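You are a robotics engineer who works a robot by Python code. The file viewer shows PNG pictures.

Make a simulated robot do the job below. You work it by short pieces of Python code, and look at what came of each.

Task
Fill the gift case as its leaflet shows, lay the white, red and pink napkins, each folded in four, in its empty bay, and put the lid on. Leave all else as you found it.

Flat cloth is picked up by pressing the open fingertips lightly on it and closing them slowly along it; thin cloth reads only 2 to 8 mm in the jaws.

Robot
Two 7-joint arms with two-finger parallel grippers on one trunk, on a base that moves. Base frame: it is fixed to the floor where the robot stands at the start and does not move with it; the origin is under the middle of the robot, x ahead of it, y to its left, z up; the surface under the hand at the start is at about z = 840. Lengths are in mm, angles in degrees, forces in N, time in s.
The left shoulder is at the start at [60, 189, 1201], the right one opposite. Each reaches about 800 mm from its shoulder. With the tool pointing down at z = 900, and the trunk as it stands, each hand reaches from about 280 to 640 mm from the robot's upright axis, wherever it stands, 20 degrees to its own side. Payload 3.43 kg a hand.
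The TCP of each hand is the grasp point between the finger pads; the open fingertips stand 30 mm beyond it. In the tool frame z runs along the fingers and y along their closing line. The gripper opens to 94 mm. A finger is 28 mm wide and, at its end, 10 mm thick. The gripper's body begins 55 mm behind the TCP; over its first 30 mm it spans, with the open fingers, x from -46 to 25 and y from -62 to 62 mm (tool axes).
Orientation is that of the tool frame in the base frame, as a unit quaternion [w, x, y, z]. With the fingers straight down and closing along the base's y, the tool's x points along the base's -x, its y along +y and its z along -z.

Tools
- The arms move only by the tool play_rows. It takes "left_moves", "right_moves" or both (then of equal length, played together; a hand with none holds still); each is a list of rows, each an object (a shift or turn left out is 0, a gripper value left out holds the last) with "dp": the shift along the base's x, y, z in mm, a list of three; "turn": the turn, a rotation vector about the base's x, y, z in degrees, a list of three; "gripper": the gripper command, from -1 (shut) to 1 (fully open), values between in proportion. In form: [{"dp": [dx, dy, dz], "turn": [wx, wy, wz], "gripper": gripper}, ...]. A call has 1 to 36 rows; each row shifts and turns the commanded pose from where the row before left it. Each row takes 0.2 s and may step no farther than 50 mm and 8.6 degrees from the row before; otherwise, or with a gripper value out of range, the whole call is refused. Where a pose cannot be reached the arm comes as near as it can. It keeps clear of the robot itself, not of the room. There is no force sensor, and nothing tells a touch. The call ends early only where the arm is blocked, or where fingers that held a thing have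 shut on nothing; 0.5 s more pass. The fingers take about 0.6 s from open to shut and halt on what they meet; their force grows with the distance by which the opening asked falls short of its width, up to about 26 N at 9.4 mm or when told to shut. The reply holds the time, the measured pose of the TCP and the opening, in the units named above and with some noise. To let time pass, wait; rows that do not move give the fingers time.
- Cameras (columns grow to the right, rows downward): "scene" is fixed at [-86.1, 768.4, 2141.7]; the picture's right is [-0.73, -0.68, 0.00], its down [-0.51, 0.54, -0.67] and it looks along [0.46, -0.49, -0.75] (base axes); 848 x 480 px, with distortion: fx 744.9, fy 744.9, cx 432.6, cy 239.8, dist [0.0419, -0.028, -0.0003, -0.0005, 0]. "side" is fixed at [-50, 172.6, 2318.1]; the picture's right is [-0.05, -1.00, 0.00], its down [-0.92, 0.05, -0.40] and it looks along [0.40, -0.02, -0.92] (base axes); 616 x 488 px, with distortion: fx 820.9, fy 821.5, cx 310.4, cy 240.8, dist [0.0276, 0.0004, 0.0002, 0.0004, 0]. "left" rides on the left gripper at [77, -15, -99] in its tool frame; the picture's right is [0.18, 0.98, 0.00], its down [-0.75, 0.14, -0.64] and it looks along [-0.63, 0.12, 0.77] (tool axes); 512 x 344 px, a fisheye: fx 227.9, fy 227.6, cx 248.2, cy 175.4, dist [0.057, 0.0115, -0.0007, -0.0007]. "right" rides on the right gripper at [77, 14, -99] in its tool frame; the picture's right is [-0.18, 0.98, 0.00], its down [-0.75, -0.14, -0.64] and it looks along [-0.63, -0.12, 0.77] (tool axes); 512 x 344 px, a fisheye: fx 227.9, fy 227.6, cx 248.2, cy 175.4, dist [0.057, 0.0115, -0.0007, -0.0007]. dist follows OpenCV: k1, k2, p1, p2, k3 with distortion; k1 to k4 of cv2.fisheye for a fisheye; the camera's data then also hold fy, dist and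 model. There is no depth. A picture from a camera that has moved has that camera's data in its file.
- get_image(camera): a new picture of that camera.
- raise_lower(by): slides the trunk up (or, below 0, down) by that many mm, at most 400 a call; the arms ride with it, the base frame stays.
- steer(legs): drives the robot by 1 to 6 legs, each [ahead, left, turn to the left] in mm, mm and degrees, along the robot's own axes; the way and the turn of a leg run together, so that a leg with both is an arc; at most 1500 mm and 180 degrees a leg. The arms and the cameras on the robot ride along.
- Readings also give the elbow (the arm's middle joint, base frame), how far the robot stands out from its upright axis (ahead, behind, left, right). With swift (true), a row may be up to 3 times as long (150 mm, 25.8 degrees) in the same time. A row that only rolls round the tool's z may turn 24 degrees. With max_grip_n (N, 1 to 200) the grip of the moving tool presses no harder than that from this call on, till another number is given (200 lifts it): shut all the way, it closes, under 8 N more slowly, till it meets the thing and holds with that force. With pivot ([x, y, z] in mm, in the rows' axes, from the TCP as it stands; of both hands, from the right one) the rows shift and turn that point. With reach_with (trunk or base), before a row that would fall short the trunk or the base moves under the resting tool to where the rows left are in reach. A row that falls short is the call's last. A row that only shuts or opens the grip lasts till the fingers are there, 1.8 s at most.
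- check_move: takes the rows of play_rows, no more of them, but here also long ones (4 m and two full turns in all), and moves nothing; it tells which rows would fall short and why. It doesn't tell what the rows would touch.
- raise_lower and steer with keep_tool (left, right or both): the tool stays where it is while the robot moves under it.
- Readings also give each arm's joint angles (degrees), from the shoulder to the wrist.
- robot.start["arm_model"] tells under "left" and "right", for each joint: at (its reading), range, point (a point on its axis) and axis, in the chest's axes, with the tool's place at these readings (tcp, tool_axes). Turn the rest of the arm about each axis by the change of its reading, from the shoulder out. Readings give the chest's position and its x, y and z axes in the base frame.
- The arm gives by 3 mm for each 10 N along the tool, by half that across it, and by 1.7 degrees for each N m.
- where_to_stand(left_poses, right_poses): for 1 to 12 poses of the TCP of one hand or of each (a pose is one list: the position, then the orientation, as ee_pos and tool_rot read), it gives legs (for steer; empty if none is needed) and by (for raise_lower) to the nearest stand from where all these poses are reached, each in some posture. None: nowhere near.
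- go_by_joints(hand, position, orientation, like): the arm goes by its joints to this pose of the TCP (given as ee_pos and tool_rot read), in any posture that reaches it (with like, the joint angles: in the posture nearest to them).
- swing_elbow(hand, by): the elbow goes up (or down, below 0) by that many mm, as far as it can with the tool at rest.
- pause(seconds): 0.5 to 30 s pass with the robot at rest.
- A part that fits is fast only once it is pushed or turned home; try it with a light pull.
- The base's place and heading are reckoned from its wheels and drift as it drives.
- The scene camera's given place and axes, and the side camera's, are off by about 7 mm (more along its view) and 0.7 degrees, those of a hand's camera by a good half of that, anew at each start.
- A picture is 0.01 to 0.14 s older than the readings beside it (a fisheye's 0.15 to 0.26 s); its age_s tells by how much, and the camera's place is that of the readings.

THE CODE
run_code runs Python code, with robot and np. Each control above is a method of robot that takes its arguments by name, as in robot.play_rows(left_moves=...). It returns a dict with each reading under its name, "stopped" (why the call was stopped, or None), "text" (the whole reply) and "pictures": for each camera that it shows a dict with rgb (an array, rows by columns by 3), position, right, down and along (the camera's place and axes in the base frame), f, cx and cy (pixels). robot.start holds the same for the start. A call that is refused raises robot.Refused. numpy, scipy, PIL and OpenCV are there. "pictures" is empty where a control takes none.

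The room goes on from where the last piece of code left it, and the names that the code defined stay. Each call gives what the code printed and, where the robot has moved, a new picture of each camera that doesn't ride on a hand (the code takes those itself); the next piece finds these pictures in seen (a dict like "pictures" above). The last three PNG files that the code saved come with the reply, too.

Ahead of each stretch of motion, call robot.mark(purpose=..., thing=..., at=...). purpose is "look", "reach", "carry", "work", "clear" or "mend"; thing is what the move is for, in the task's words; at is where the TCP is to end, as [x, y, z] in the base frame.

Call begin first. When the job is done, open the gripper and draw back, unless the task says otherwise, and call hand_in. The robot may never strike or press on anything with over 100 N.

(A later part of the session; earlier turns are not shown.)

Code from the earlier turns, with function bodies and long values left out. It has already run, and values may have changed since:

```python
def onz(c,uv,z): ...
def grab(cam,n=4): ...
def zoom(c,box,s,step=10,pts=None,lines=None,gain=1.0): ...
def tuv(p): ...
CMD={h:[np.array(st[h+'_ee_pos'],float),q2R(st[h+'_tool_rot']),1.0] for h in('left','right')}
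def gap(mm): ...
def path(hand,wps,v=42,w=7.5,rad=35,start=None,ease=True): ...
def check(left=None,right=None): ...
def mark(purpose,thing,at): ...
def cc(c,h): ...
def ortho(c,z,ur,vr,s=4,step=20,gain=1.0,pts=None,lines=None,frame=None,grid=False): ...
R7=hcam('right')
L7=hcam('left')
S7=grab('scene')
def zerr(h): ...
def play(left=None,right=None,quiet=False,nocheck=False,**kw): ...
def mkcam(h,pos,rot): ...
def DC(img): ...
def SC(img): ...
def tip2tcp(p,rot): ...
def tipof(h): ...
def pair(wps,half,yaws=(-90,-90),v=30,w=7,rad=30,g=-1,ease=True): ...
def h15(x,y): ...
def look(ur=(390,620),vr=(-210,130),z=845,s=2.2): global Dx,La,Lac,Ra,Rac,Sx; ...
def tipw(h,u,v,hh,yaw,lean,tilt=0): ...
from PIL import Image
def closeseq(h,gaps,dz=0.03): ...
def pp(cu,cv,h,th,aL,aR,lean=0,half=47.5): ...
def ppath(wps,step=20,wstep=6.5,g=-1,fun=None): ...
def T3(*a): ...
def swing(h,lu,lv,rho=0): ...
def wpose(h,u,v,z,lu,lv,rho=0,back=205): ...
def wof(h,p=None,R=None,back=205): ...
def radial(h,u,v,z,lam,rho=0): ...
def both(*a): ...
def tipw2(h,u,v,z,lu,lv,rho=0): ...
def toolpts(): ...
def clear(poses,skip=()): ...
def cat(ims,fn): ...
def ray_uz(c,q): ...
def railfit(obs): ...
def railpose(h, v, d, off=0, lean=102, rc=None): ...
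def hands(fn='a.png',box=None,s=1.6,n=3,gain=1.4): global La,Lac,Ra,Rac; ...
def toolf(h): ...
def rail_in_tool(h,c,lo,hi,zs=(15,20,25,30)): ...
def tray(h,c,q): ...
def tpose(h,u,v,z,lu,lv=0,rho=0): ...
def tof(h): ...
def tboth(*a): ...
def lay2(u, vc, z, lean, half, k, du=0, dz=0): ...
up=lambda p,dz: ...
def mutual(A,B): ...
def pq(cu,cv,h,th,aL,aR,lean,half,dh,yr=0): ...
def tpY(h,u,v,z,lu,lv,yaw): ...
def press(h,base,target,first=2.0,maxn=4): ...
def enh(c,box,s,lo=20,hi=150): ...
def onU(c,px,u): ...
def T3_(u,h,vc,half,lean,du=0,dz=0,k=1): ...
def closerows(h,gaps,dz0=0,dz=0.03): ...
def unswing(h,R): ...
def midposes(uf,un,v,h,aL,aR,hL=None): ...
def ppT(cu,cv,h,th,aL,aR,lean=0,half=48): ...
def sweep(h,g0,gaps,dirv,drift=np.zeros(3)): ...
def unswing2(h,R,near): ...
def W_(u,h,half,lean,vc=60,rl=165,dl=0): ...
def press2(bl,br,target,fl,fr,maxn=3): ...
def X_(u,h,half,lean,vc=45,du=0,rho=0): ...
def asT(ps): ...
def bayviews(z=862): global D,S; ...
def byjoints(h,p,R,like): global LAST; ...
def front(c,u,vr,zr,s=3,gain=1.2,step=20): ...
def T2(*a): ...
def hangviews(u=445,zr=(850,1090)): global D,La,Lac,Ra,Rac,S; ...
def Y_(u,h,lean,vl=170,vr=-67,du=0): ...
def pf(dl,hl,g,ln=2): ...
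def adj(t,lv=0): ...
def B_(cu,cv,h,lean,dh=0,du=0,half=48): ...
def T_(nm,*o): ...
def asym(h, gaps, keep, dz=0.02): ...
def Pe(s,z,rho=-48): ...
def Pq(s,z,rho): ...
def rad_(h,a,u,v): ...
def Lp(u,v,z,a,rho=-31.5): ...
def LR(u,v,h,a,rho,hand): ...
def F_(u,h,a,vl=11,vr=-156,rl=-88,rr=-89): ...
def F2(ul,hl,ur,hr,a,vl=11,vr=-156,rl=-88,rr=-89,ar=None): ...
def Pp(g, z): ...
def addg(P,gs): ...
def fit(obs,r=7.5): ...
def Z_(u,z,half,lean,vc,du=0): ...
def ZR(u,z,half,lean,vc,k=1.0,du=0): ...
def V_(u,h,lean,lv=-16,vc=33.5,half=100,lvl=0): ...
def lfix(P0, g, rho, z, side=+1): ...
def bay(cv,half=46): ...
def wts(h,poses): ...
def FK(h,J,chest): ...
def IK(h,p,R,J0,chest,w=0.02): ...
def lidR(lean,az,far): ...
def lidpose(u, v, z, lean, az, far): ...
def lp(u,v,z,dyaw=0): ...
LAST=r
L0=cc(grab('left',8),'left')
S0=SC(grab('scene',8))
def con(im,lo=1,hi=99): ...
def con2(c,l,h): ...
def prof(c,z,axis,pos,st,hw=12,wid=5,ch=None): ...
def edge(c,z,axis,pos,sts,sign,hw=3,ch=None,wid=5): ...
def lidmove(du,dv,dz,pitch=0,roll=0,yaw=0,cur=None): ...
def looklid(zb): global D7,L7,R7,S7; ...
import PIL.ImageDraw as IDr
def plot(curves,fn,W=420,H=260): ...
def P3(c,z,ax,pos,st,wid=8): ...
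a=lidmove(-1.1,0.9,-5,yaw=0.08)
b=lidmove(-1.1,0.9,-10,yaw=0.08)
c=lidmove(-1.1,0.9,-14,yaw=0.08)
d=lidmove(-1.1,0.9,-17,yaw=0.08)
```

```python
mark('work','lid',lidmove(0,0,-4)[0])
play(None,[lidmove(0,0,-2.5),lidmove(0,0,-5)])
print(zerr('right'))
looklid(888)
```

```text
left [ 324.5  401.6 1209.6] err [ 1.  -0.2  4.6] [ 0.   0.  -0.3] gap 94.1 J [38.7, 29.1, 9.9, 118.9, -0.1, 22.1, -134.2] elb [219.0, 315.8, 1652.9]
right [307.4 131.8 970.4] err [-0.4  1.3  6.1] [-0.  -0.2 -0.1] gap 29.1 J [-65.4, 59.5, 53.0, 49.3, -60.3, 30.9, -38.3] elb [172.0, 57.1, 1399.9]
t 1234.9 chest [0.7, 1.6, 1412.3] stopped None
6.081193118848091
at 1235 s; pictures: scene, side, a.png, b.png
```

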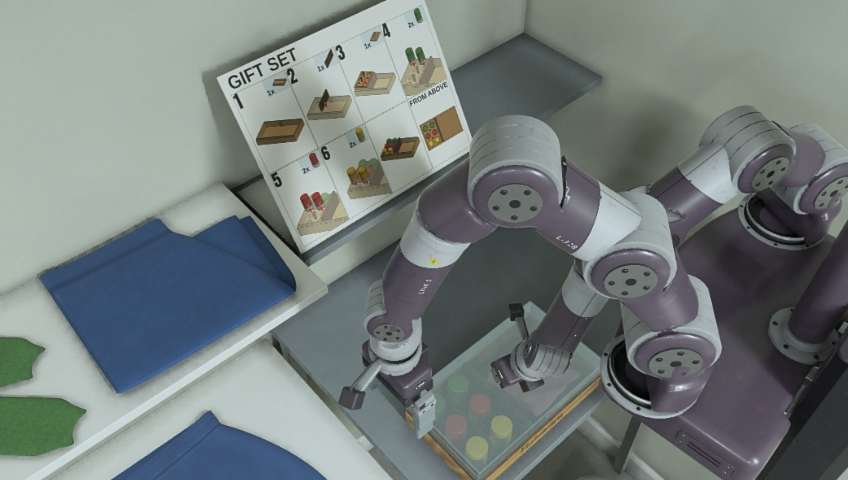

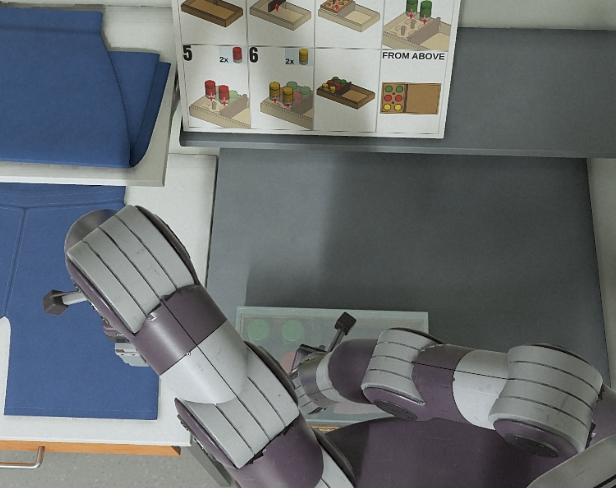

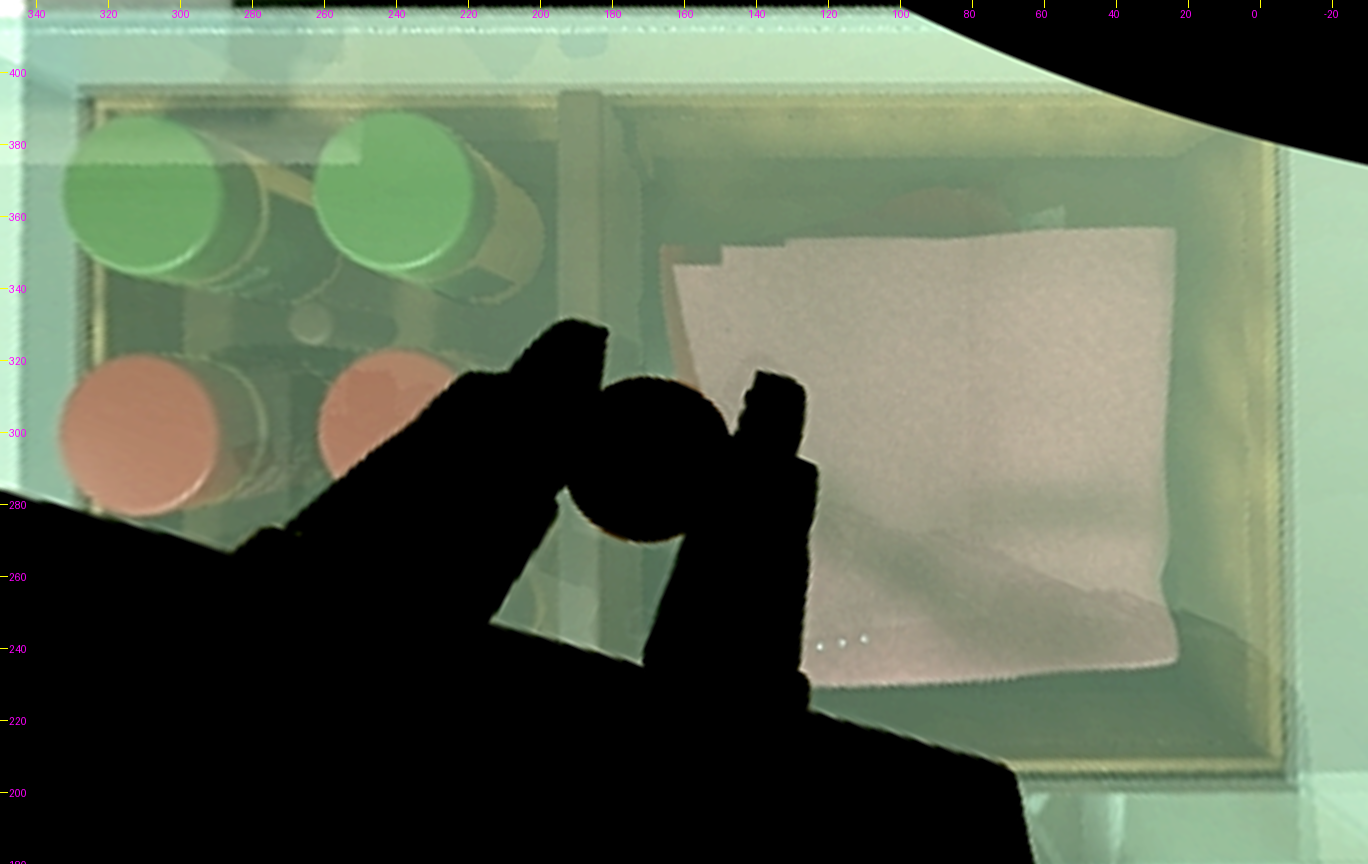

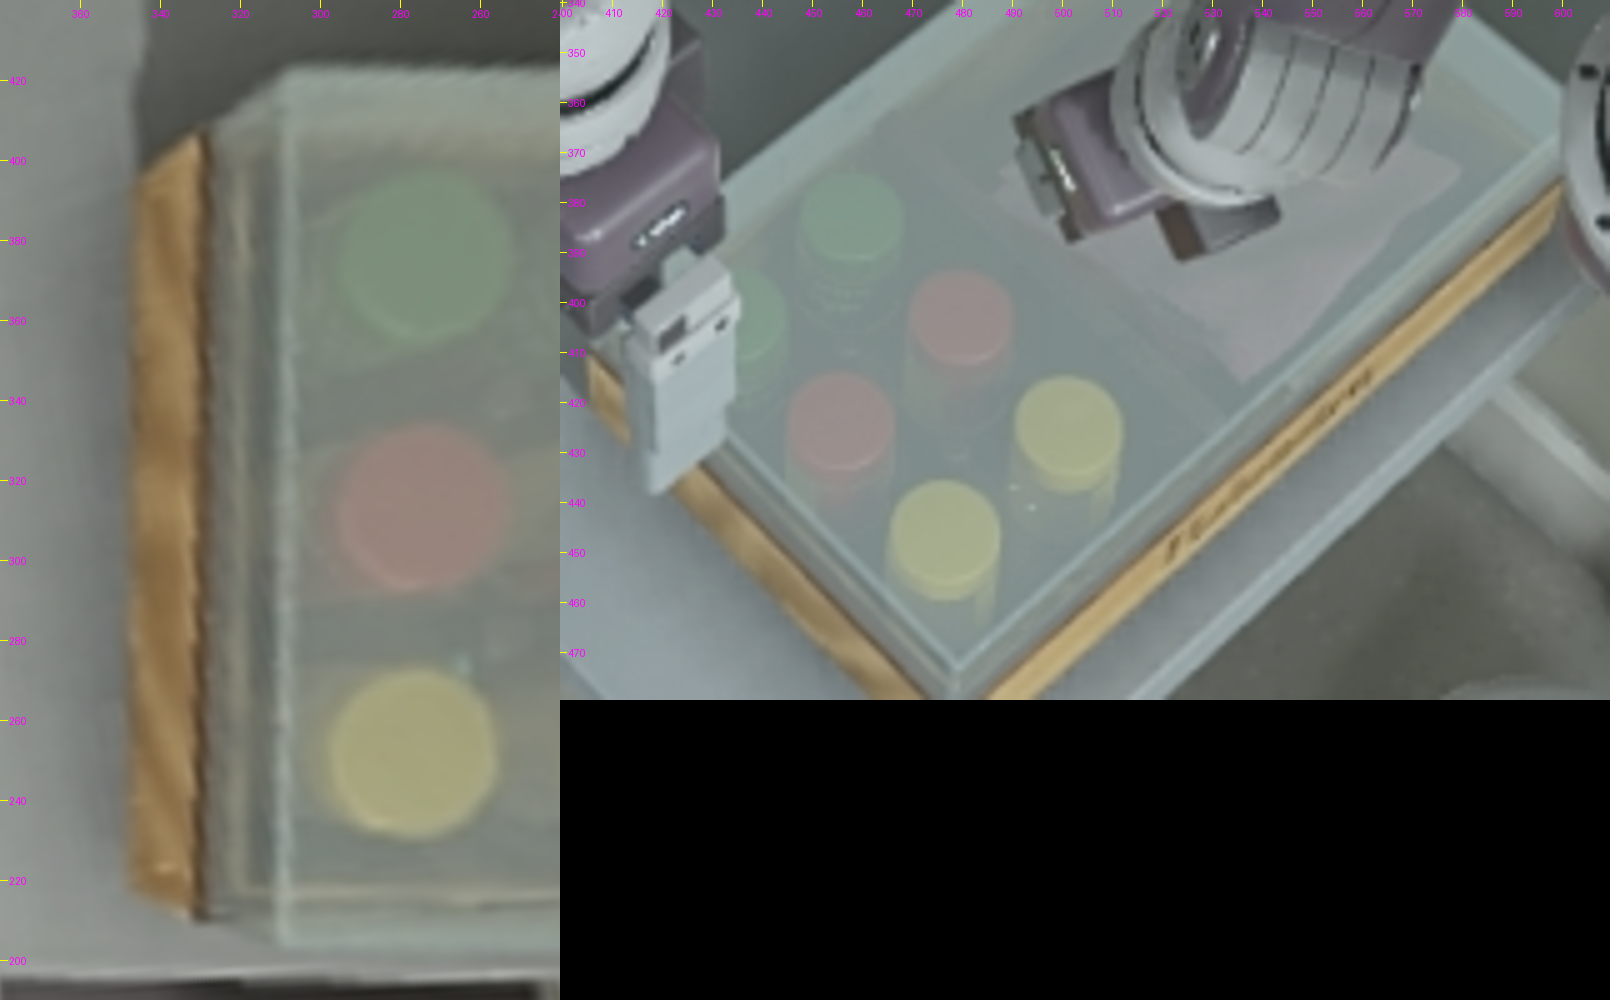

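```python
cat([zoom(S0,(430,435,480,480),16,step=5,gain=1.2),zoom(S7,(430,435,480,480),16,step=5,gain=1.2)],'a.png')
cat([zoom(S0,(490,425,540,480),16,step=5,gain=1.2),zoom(S7,(490,425,540,480),16,step=5,gain=1.2)],'b.png')
cat([zoom(L0,(195,88,245,128),16,step=5,gain=1.1),zoom(L7,(195,88,245,128),16,step=5,gain=1.1)],'c.png')
cat([zoom(D7,(225,295,255,325),14,step=5,gain=1.2),zoom(D7,(412,300,442,330),14,step=5,gain=1.2),zoom(S7,(515,290,545,320),14,step=5,gain=1.2)],'d.png')
```

```text
at 1235 s; pictures: b.png, c.png, d.png
```

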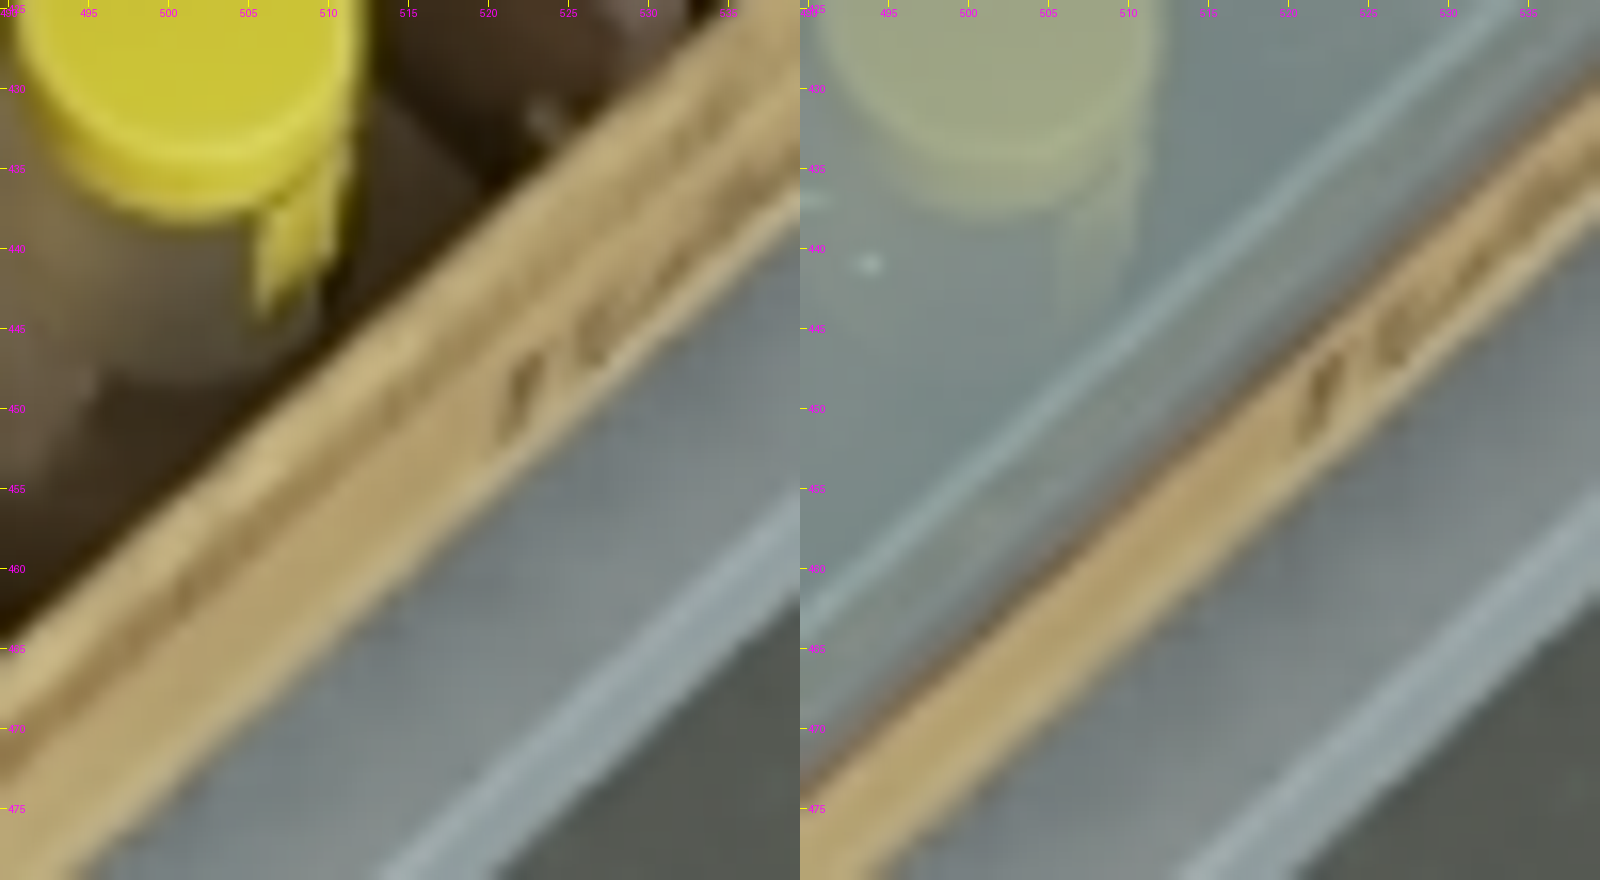

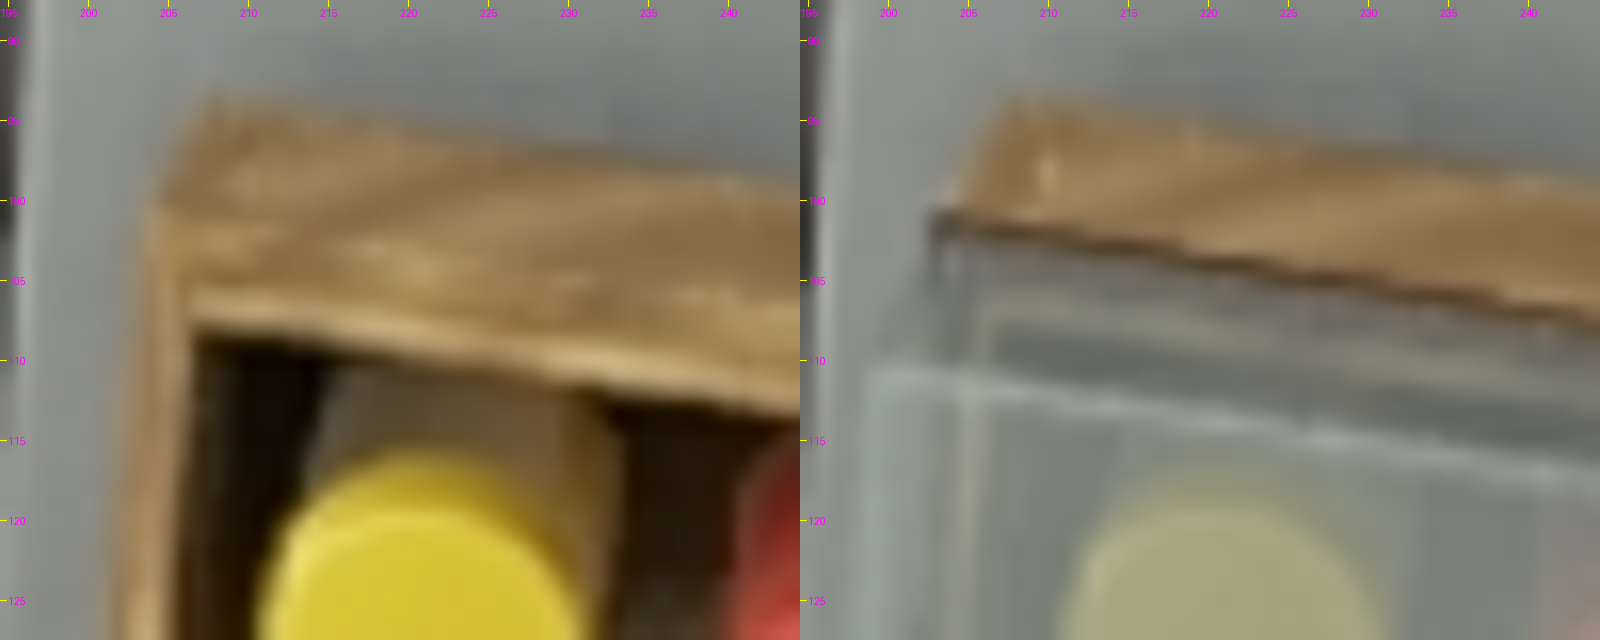

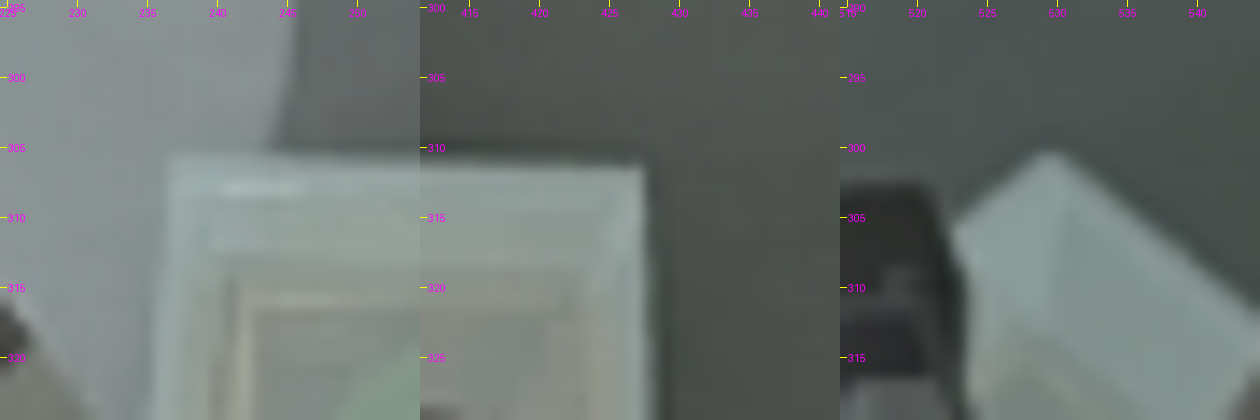

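```python
X=T_('lid FR top',(D7,(427.5,311.4)),(S7,(529.4,300.1)))
Sa,Da,La_=S7,D7,L7
play(None,[lidmove(0,0,-2.5),lidmove(0,0,-5)])
print(zerr('right'))
looklid(888)
cat([zoom(D7,(225,295,255,325),14,step=5,gain=1.2),zoom(D7,(412,300,442,330),14,step=5,gain=1.2),zoom(S7,(515,290,545,320),14,step=5,gain=1.2)],'d.png')
```

```text
lid FR top [404.  -10.4 929.8] [0.4 0.4]
left [ 323.9  401.8 1209.8] err [ 0.4 -0.   4.8] [ 0.   0.  -0.3] gap 94.1 J [38.8, 29.2, 9.9, 118.8, 0.0, 22.2, -134.4] elb [219.1, 317.0, 1651.9]
right [306.9 132.1 968.5] err [-0.9  1.6  9.2] [-0.2 -0.5 -0.1] gap 29.8 J [-65.6, 60.2, 52.8, 48.7, -60.4, 31.2, -38.0] elb [172.1, 56.9, 1396.9]
t 1235.7 chest [0.1, 0.7, 1412.0] stopped None
9.181193118848114
at 1236 s; pictures: scene, side, a.png, b.png, d.png
```

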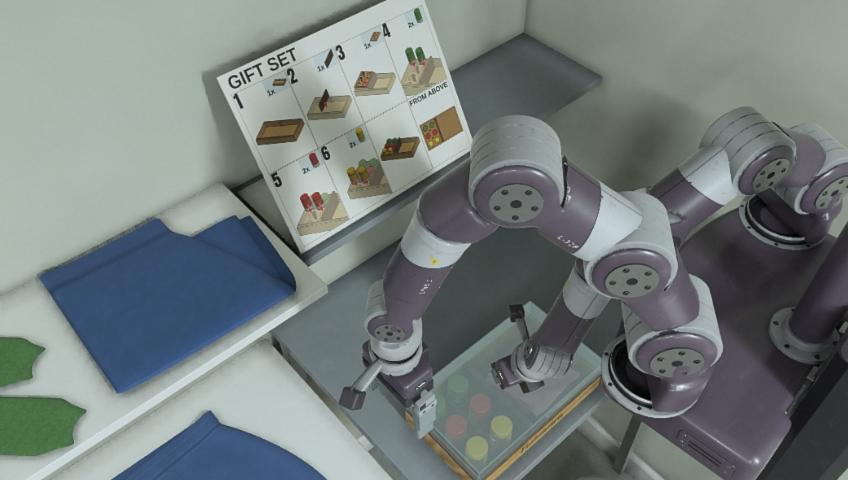

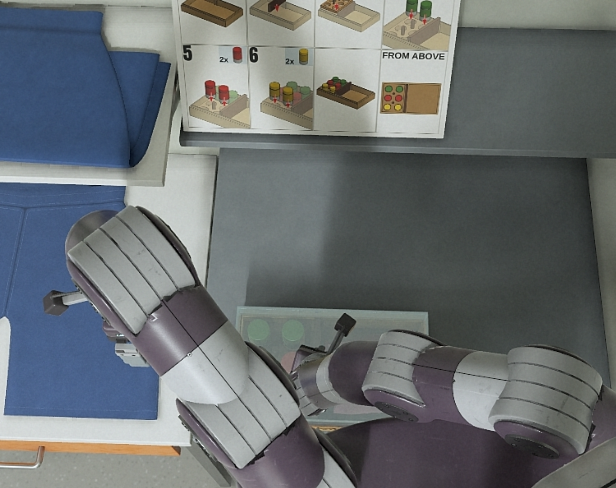

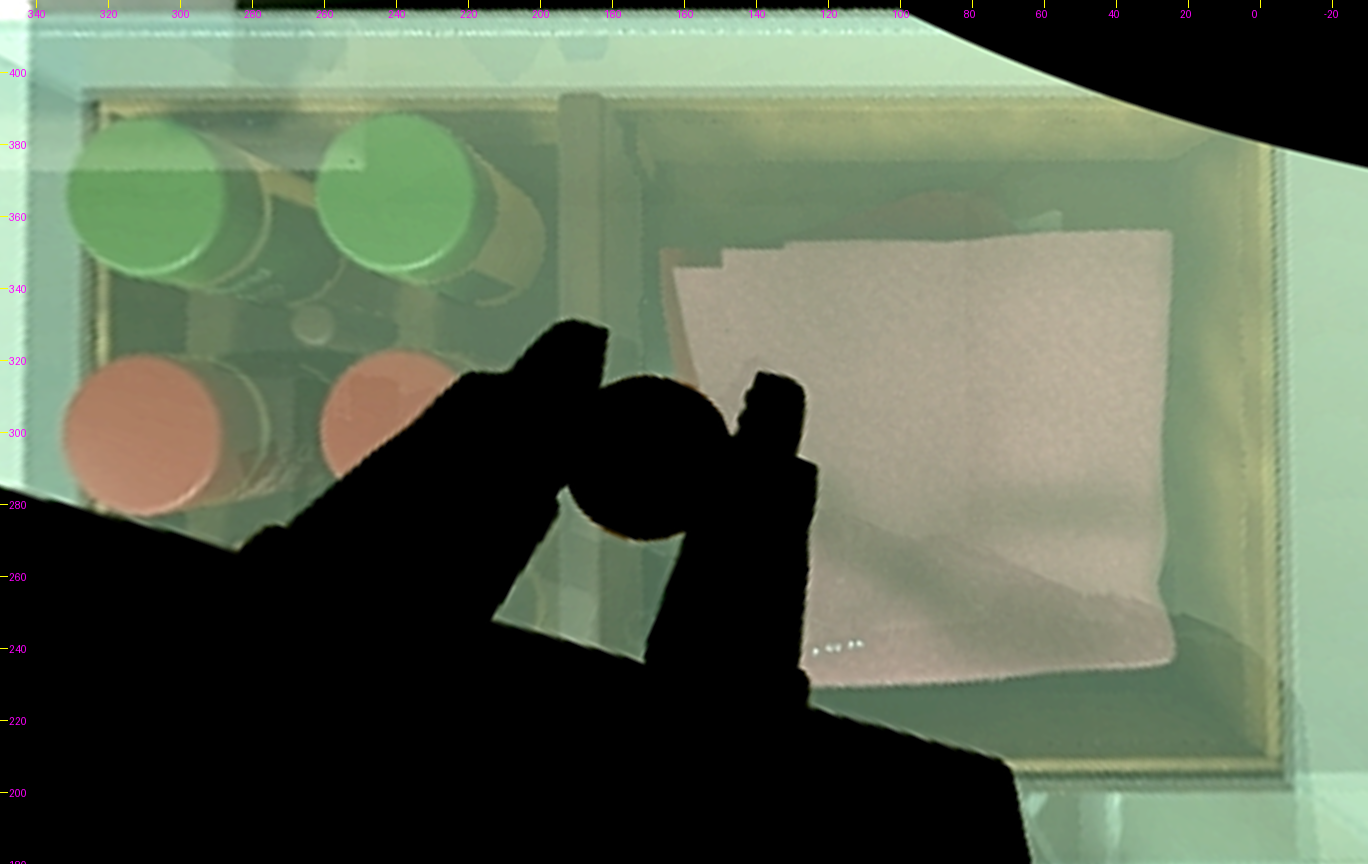

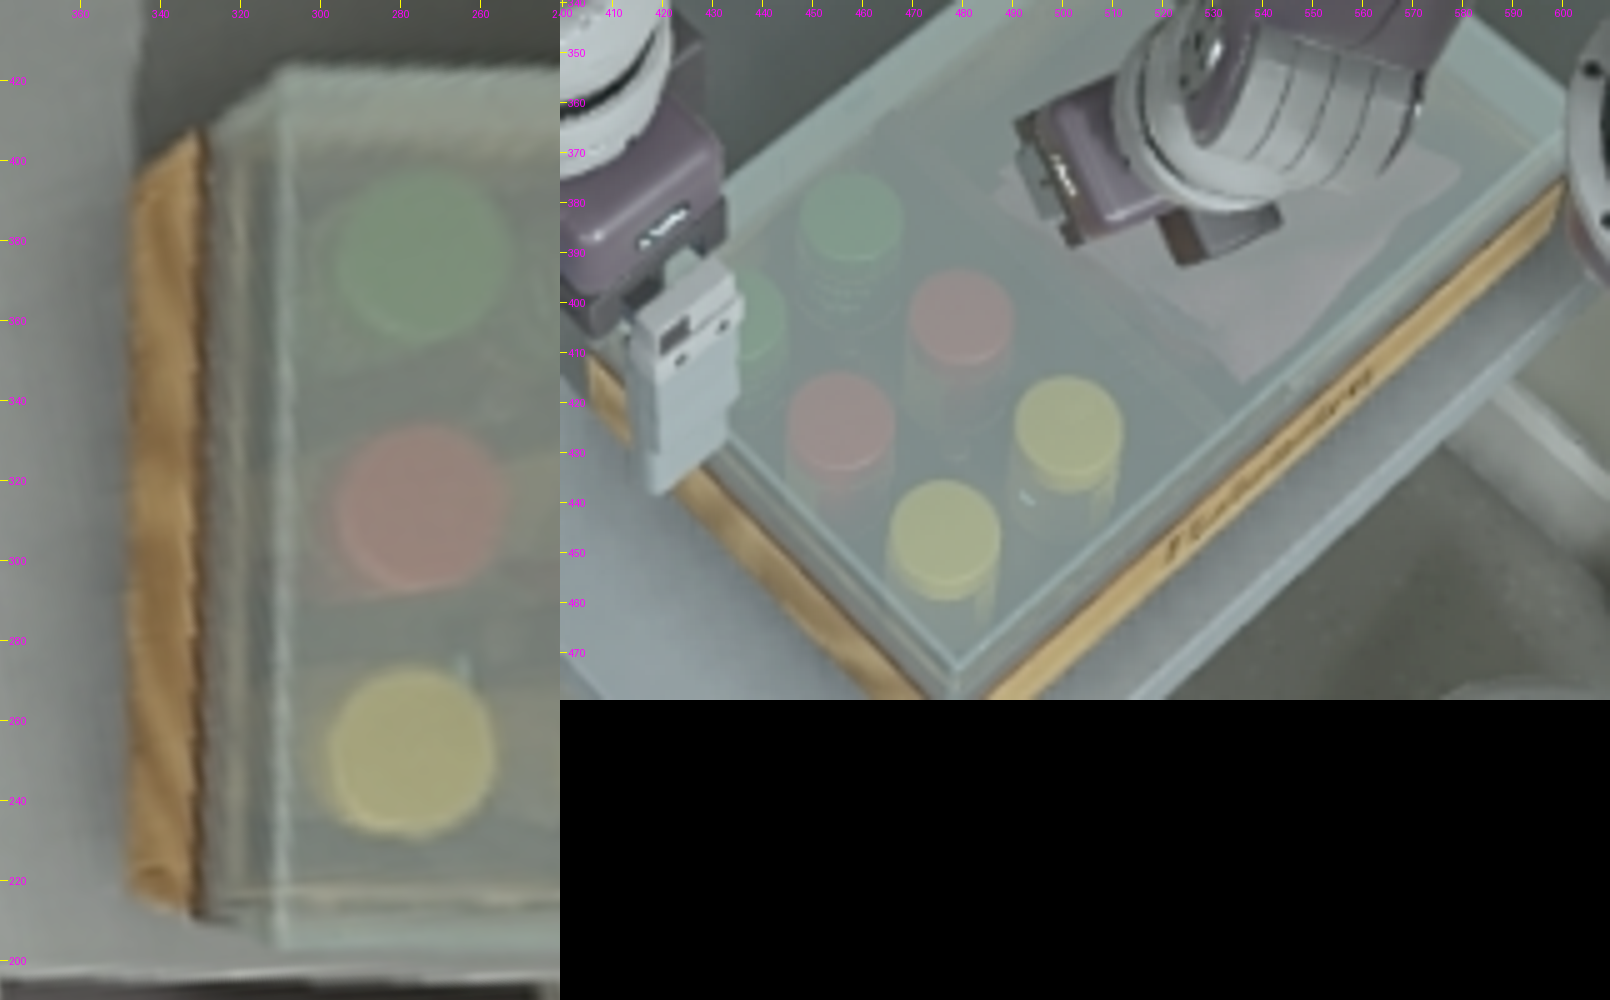

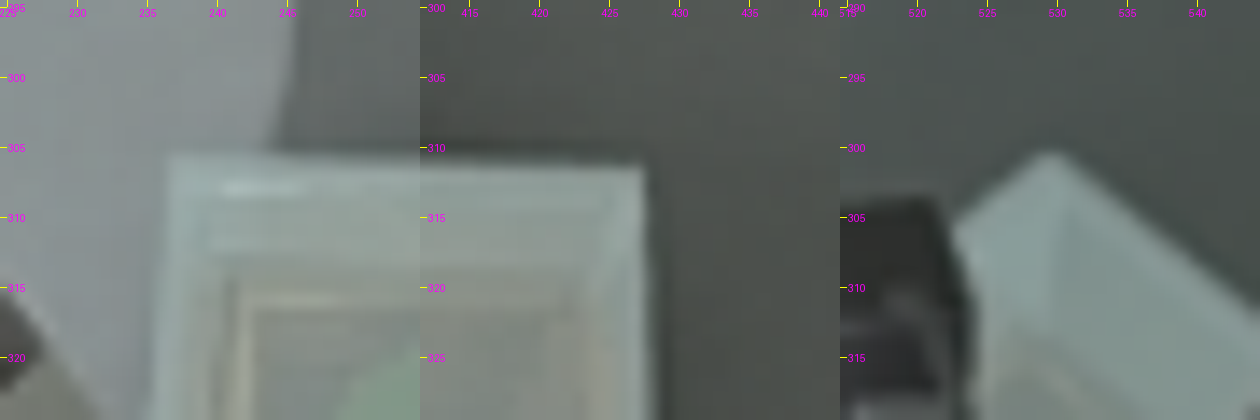

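```python
p,R,_=CMD['right']; zt=R.apply([0,0,1])
p1=p+np.array([0,0,8.5]); 
end=lp(300,-20,1150)[0]
mark('clear','lid',end)
rows=[(p+np.array([0,0,4.5]),R,-1),(p1,R,-1),(p1,R,gap(45)),(p1+np.array([0,0,1]),R,gap(56))]
rows+=path('right',[(p1+np.array([-8,0,55]),R,gap(80)),(end,R,1)],v=36,rad=25,start=list(rows[-1]))
print(check(None,rows))
play(None,rows)
hands('a.png')
S8=SC(grab('scene',10)); D8=DC(grab('side',10))
cat([zoom(S8,(390,280,630,480),5,step=10,gain=1.3)],'b.png')
```

```text
every row is in reach
left [ 325.1  402.8 1209.5] err [1.6 1.  4.5] [ 0.   0.  -0.3] gap 94.1 J [38.8, 27.9, 12.7, 117.1, 0.0, 22.2, -134.4] elb [219.0, 317.1, 1652.8]
right [ 290.8  -43.7 1165.1] err [0.3 1.6 0.6] [0.2 0.2 0.2] gap 94.1 J [-50.3, -9.1, 74.6, 101.7, -82.2, 24.7, -30.2] elb [145.0, -86.1, 1606.0]
t 1239.0 chest [1.3, 2.0, 1414.5] stopped None
at 1239 s; pictures: scene, side, a.png, b.png
```

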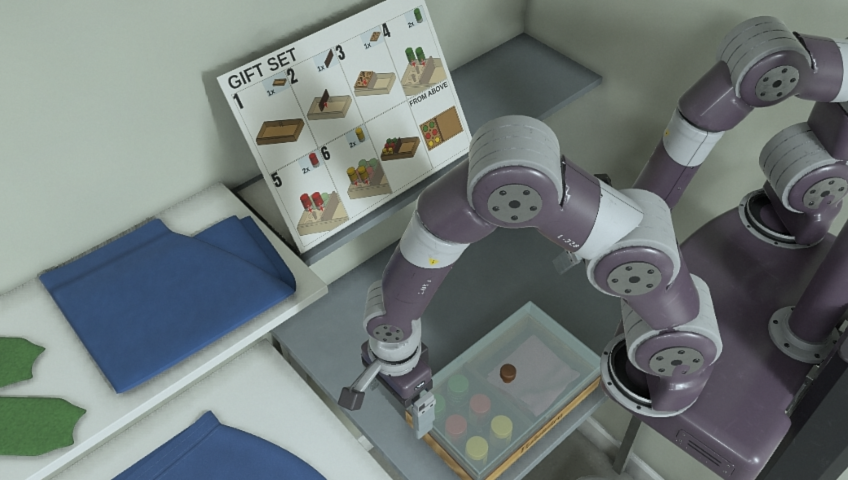

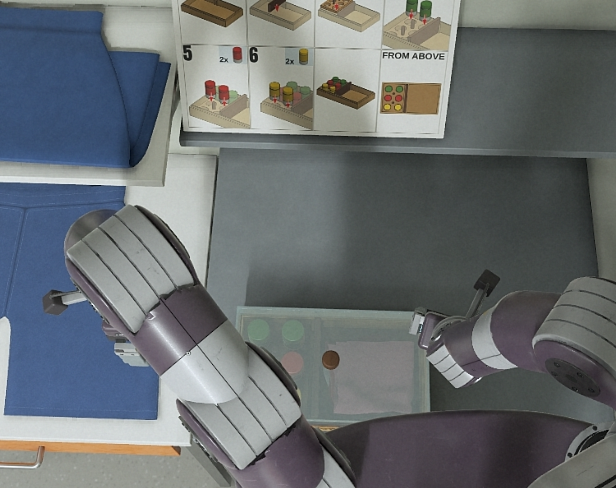

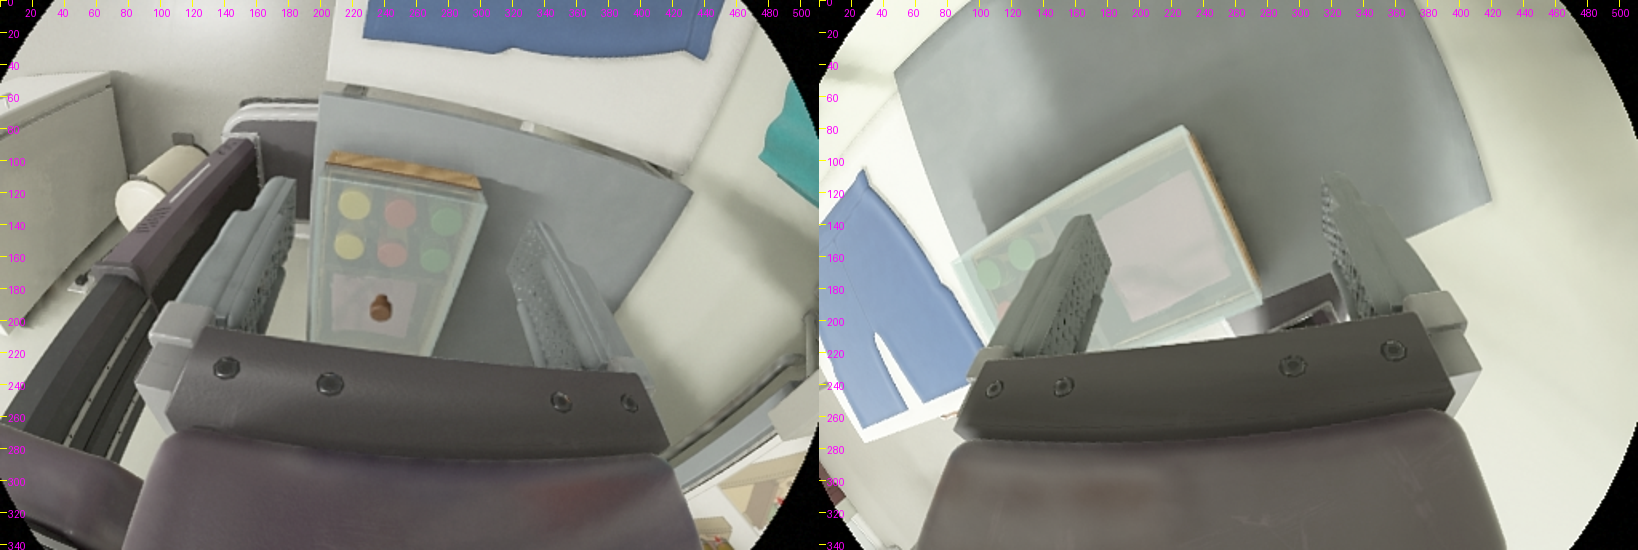

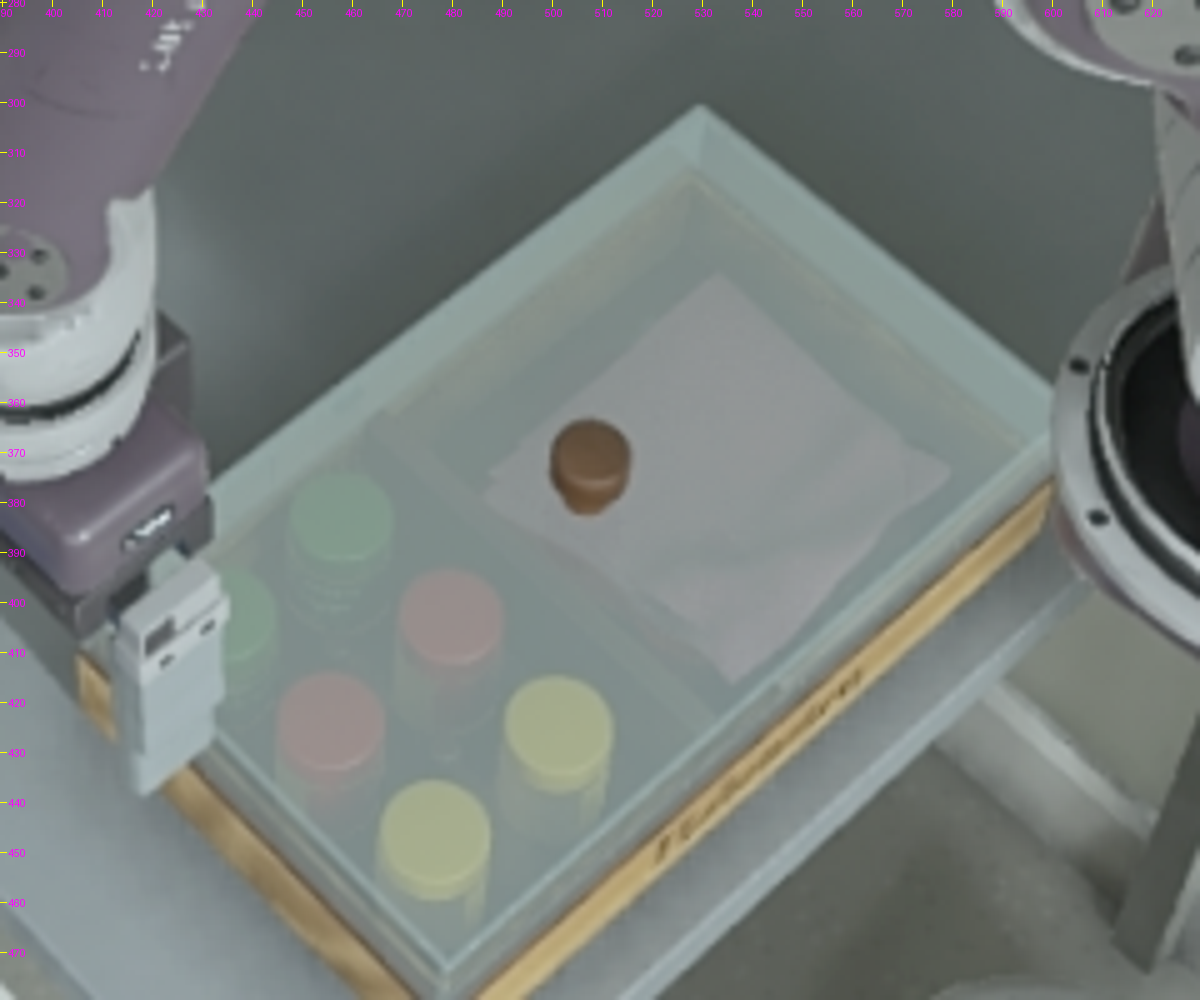

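```python
R8=cc(grab('right',10),'right')
cat([ortho(R8,886,(180,440),(-50,120),s=4,gain=1.0),zoom(D8,(225,295,255,325),14,step=5,gain=1.2),zoom(D8,(412,300,442,330),14,step=5,gain=1.2)],'a.png')
st=robot.start['pictures']
cat([zoom(st['scene']['rgb'],(0,0,848,480),1,step=0),zoom(S8,(0,0,848,480),1,step=0)],'b.png')
cat([zoom(st['side']['rgb'],(0,0,616,488),1.3,step=0),zoom(D8,(0,0,616,488),1.3,step=0)],'c.png')
```

```text
at 1239 s; pictures: a.png, b.png, c.png
```

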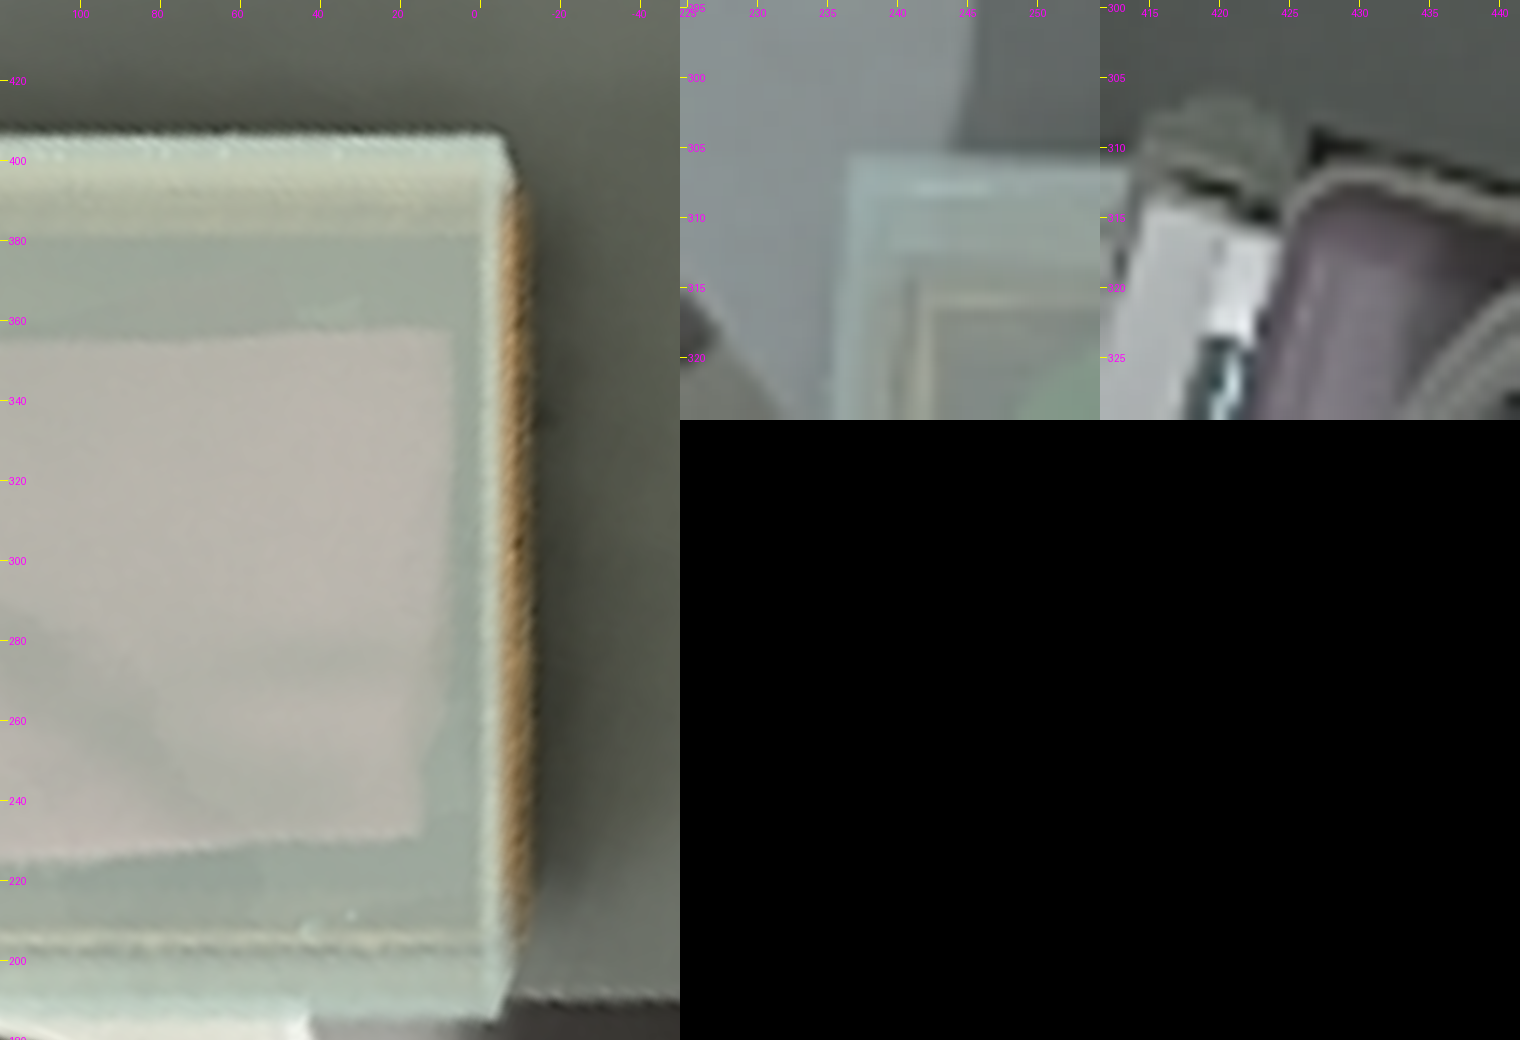

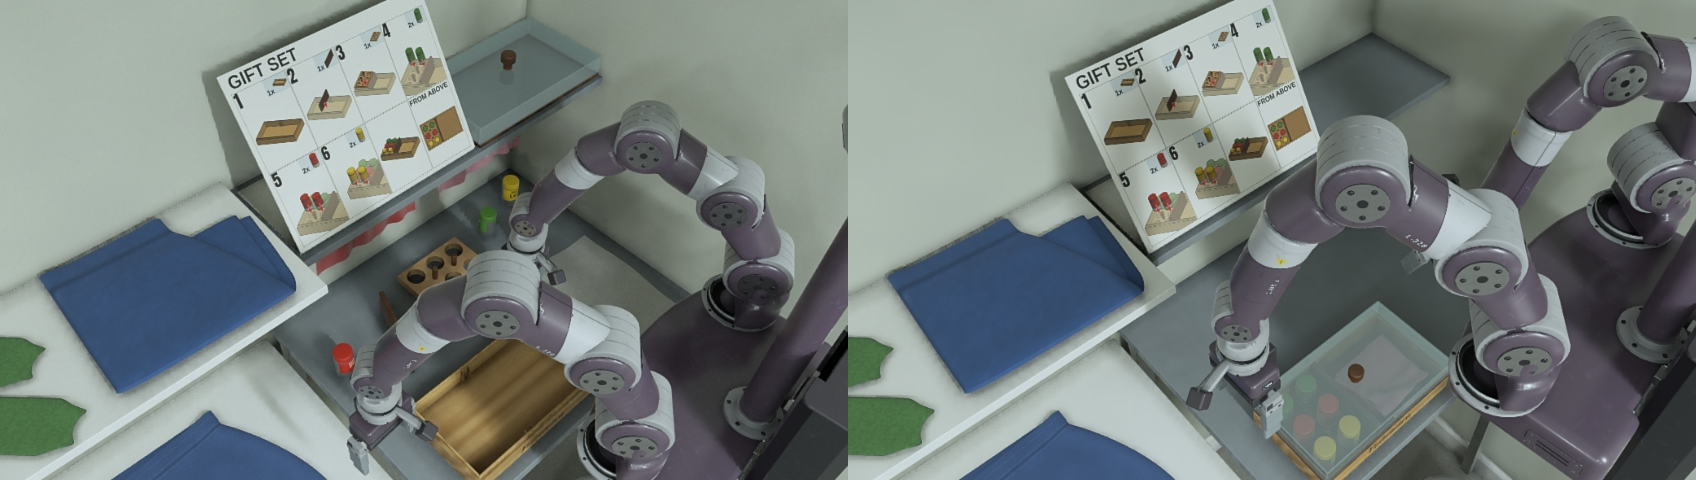

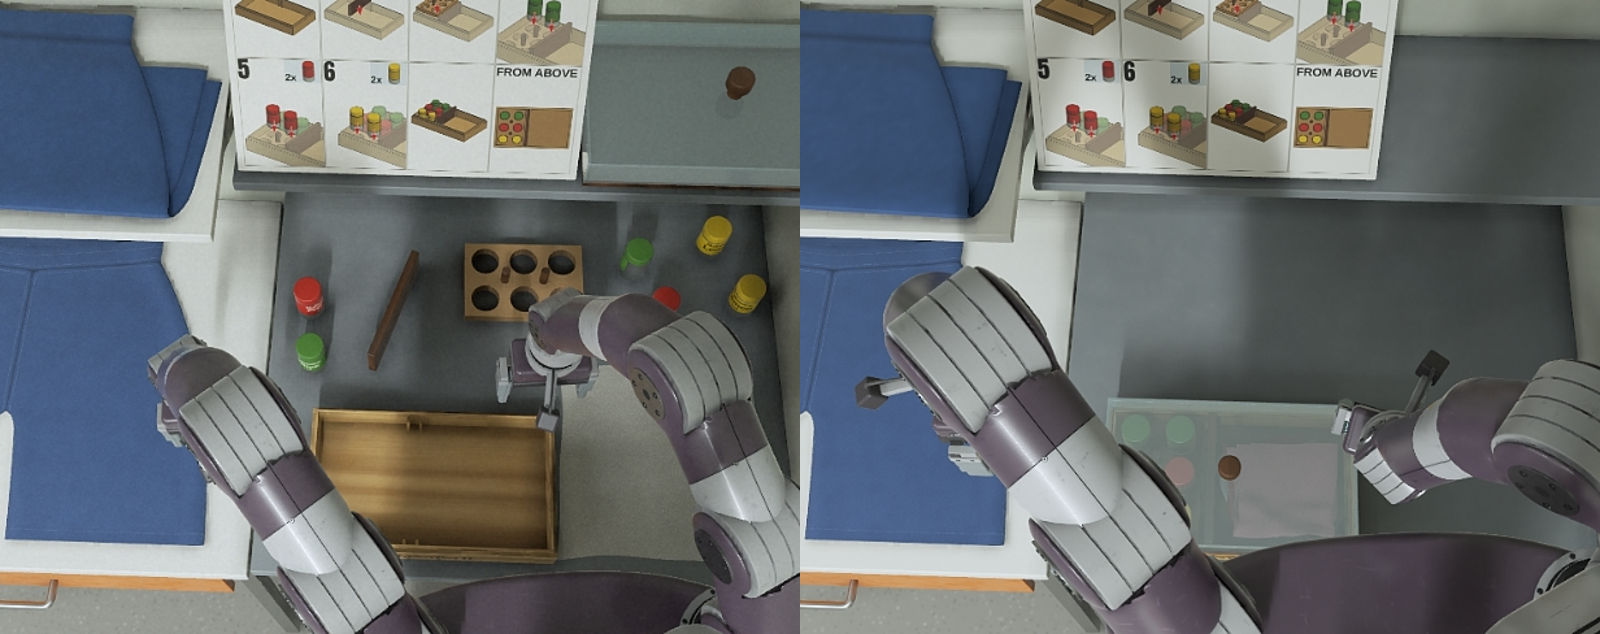

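Request:
hand_in()

```text
Handed in.
```

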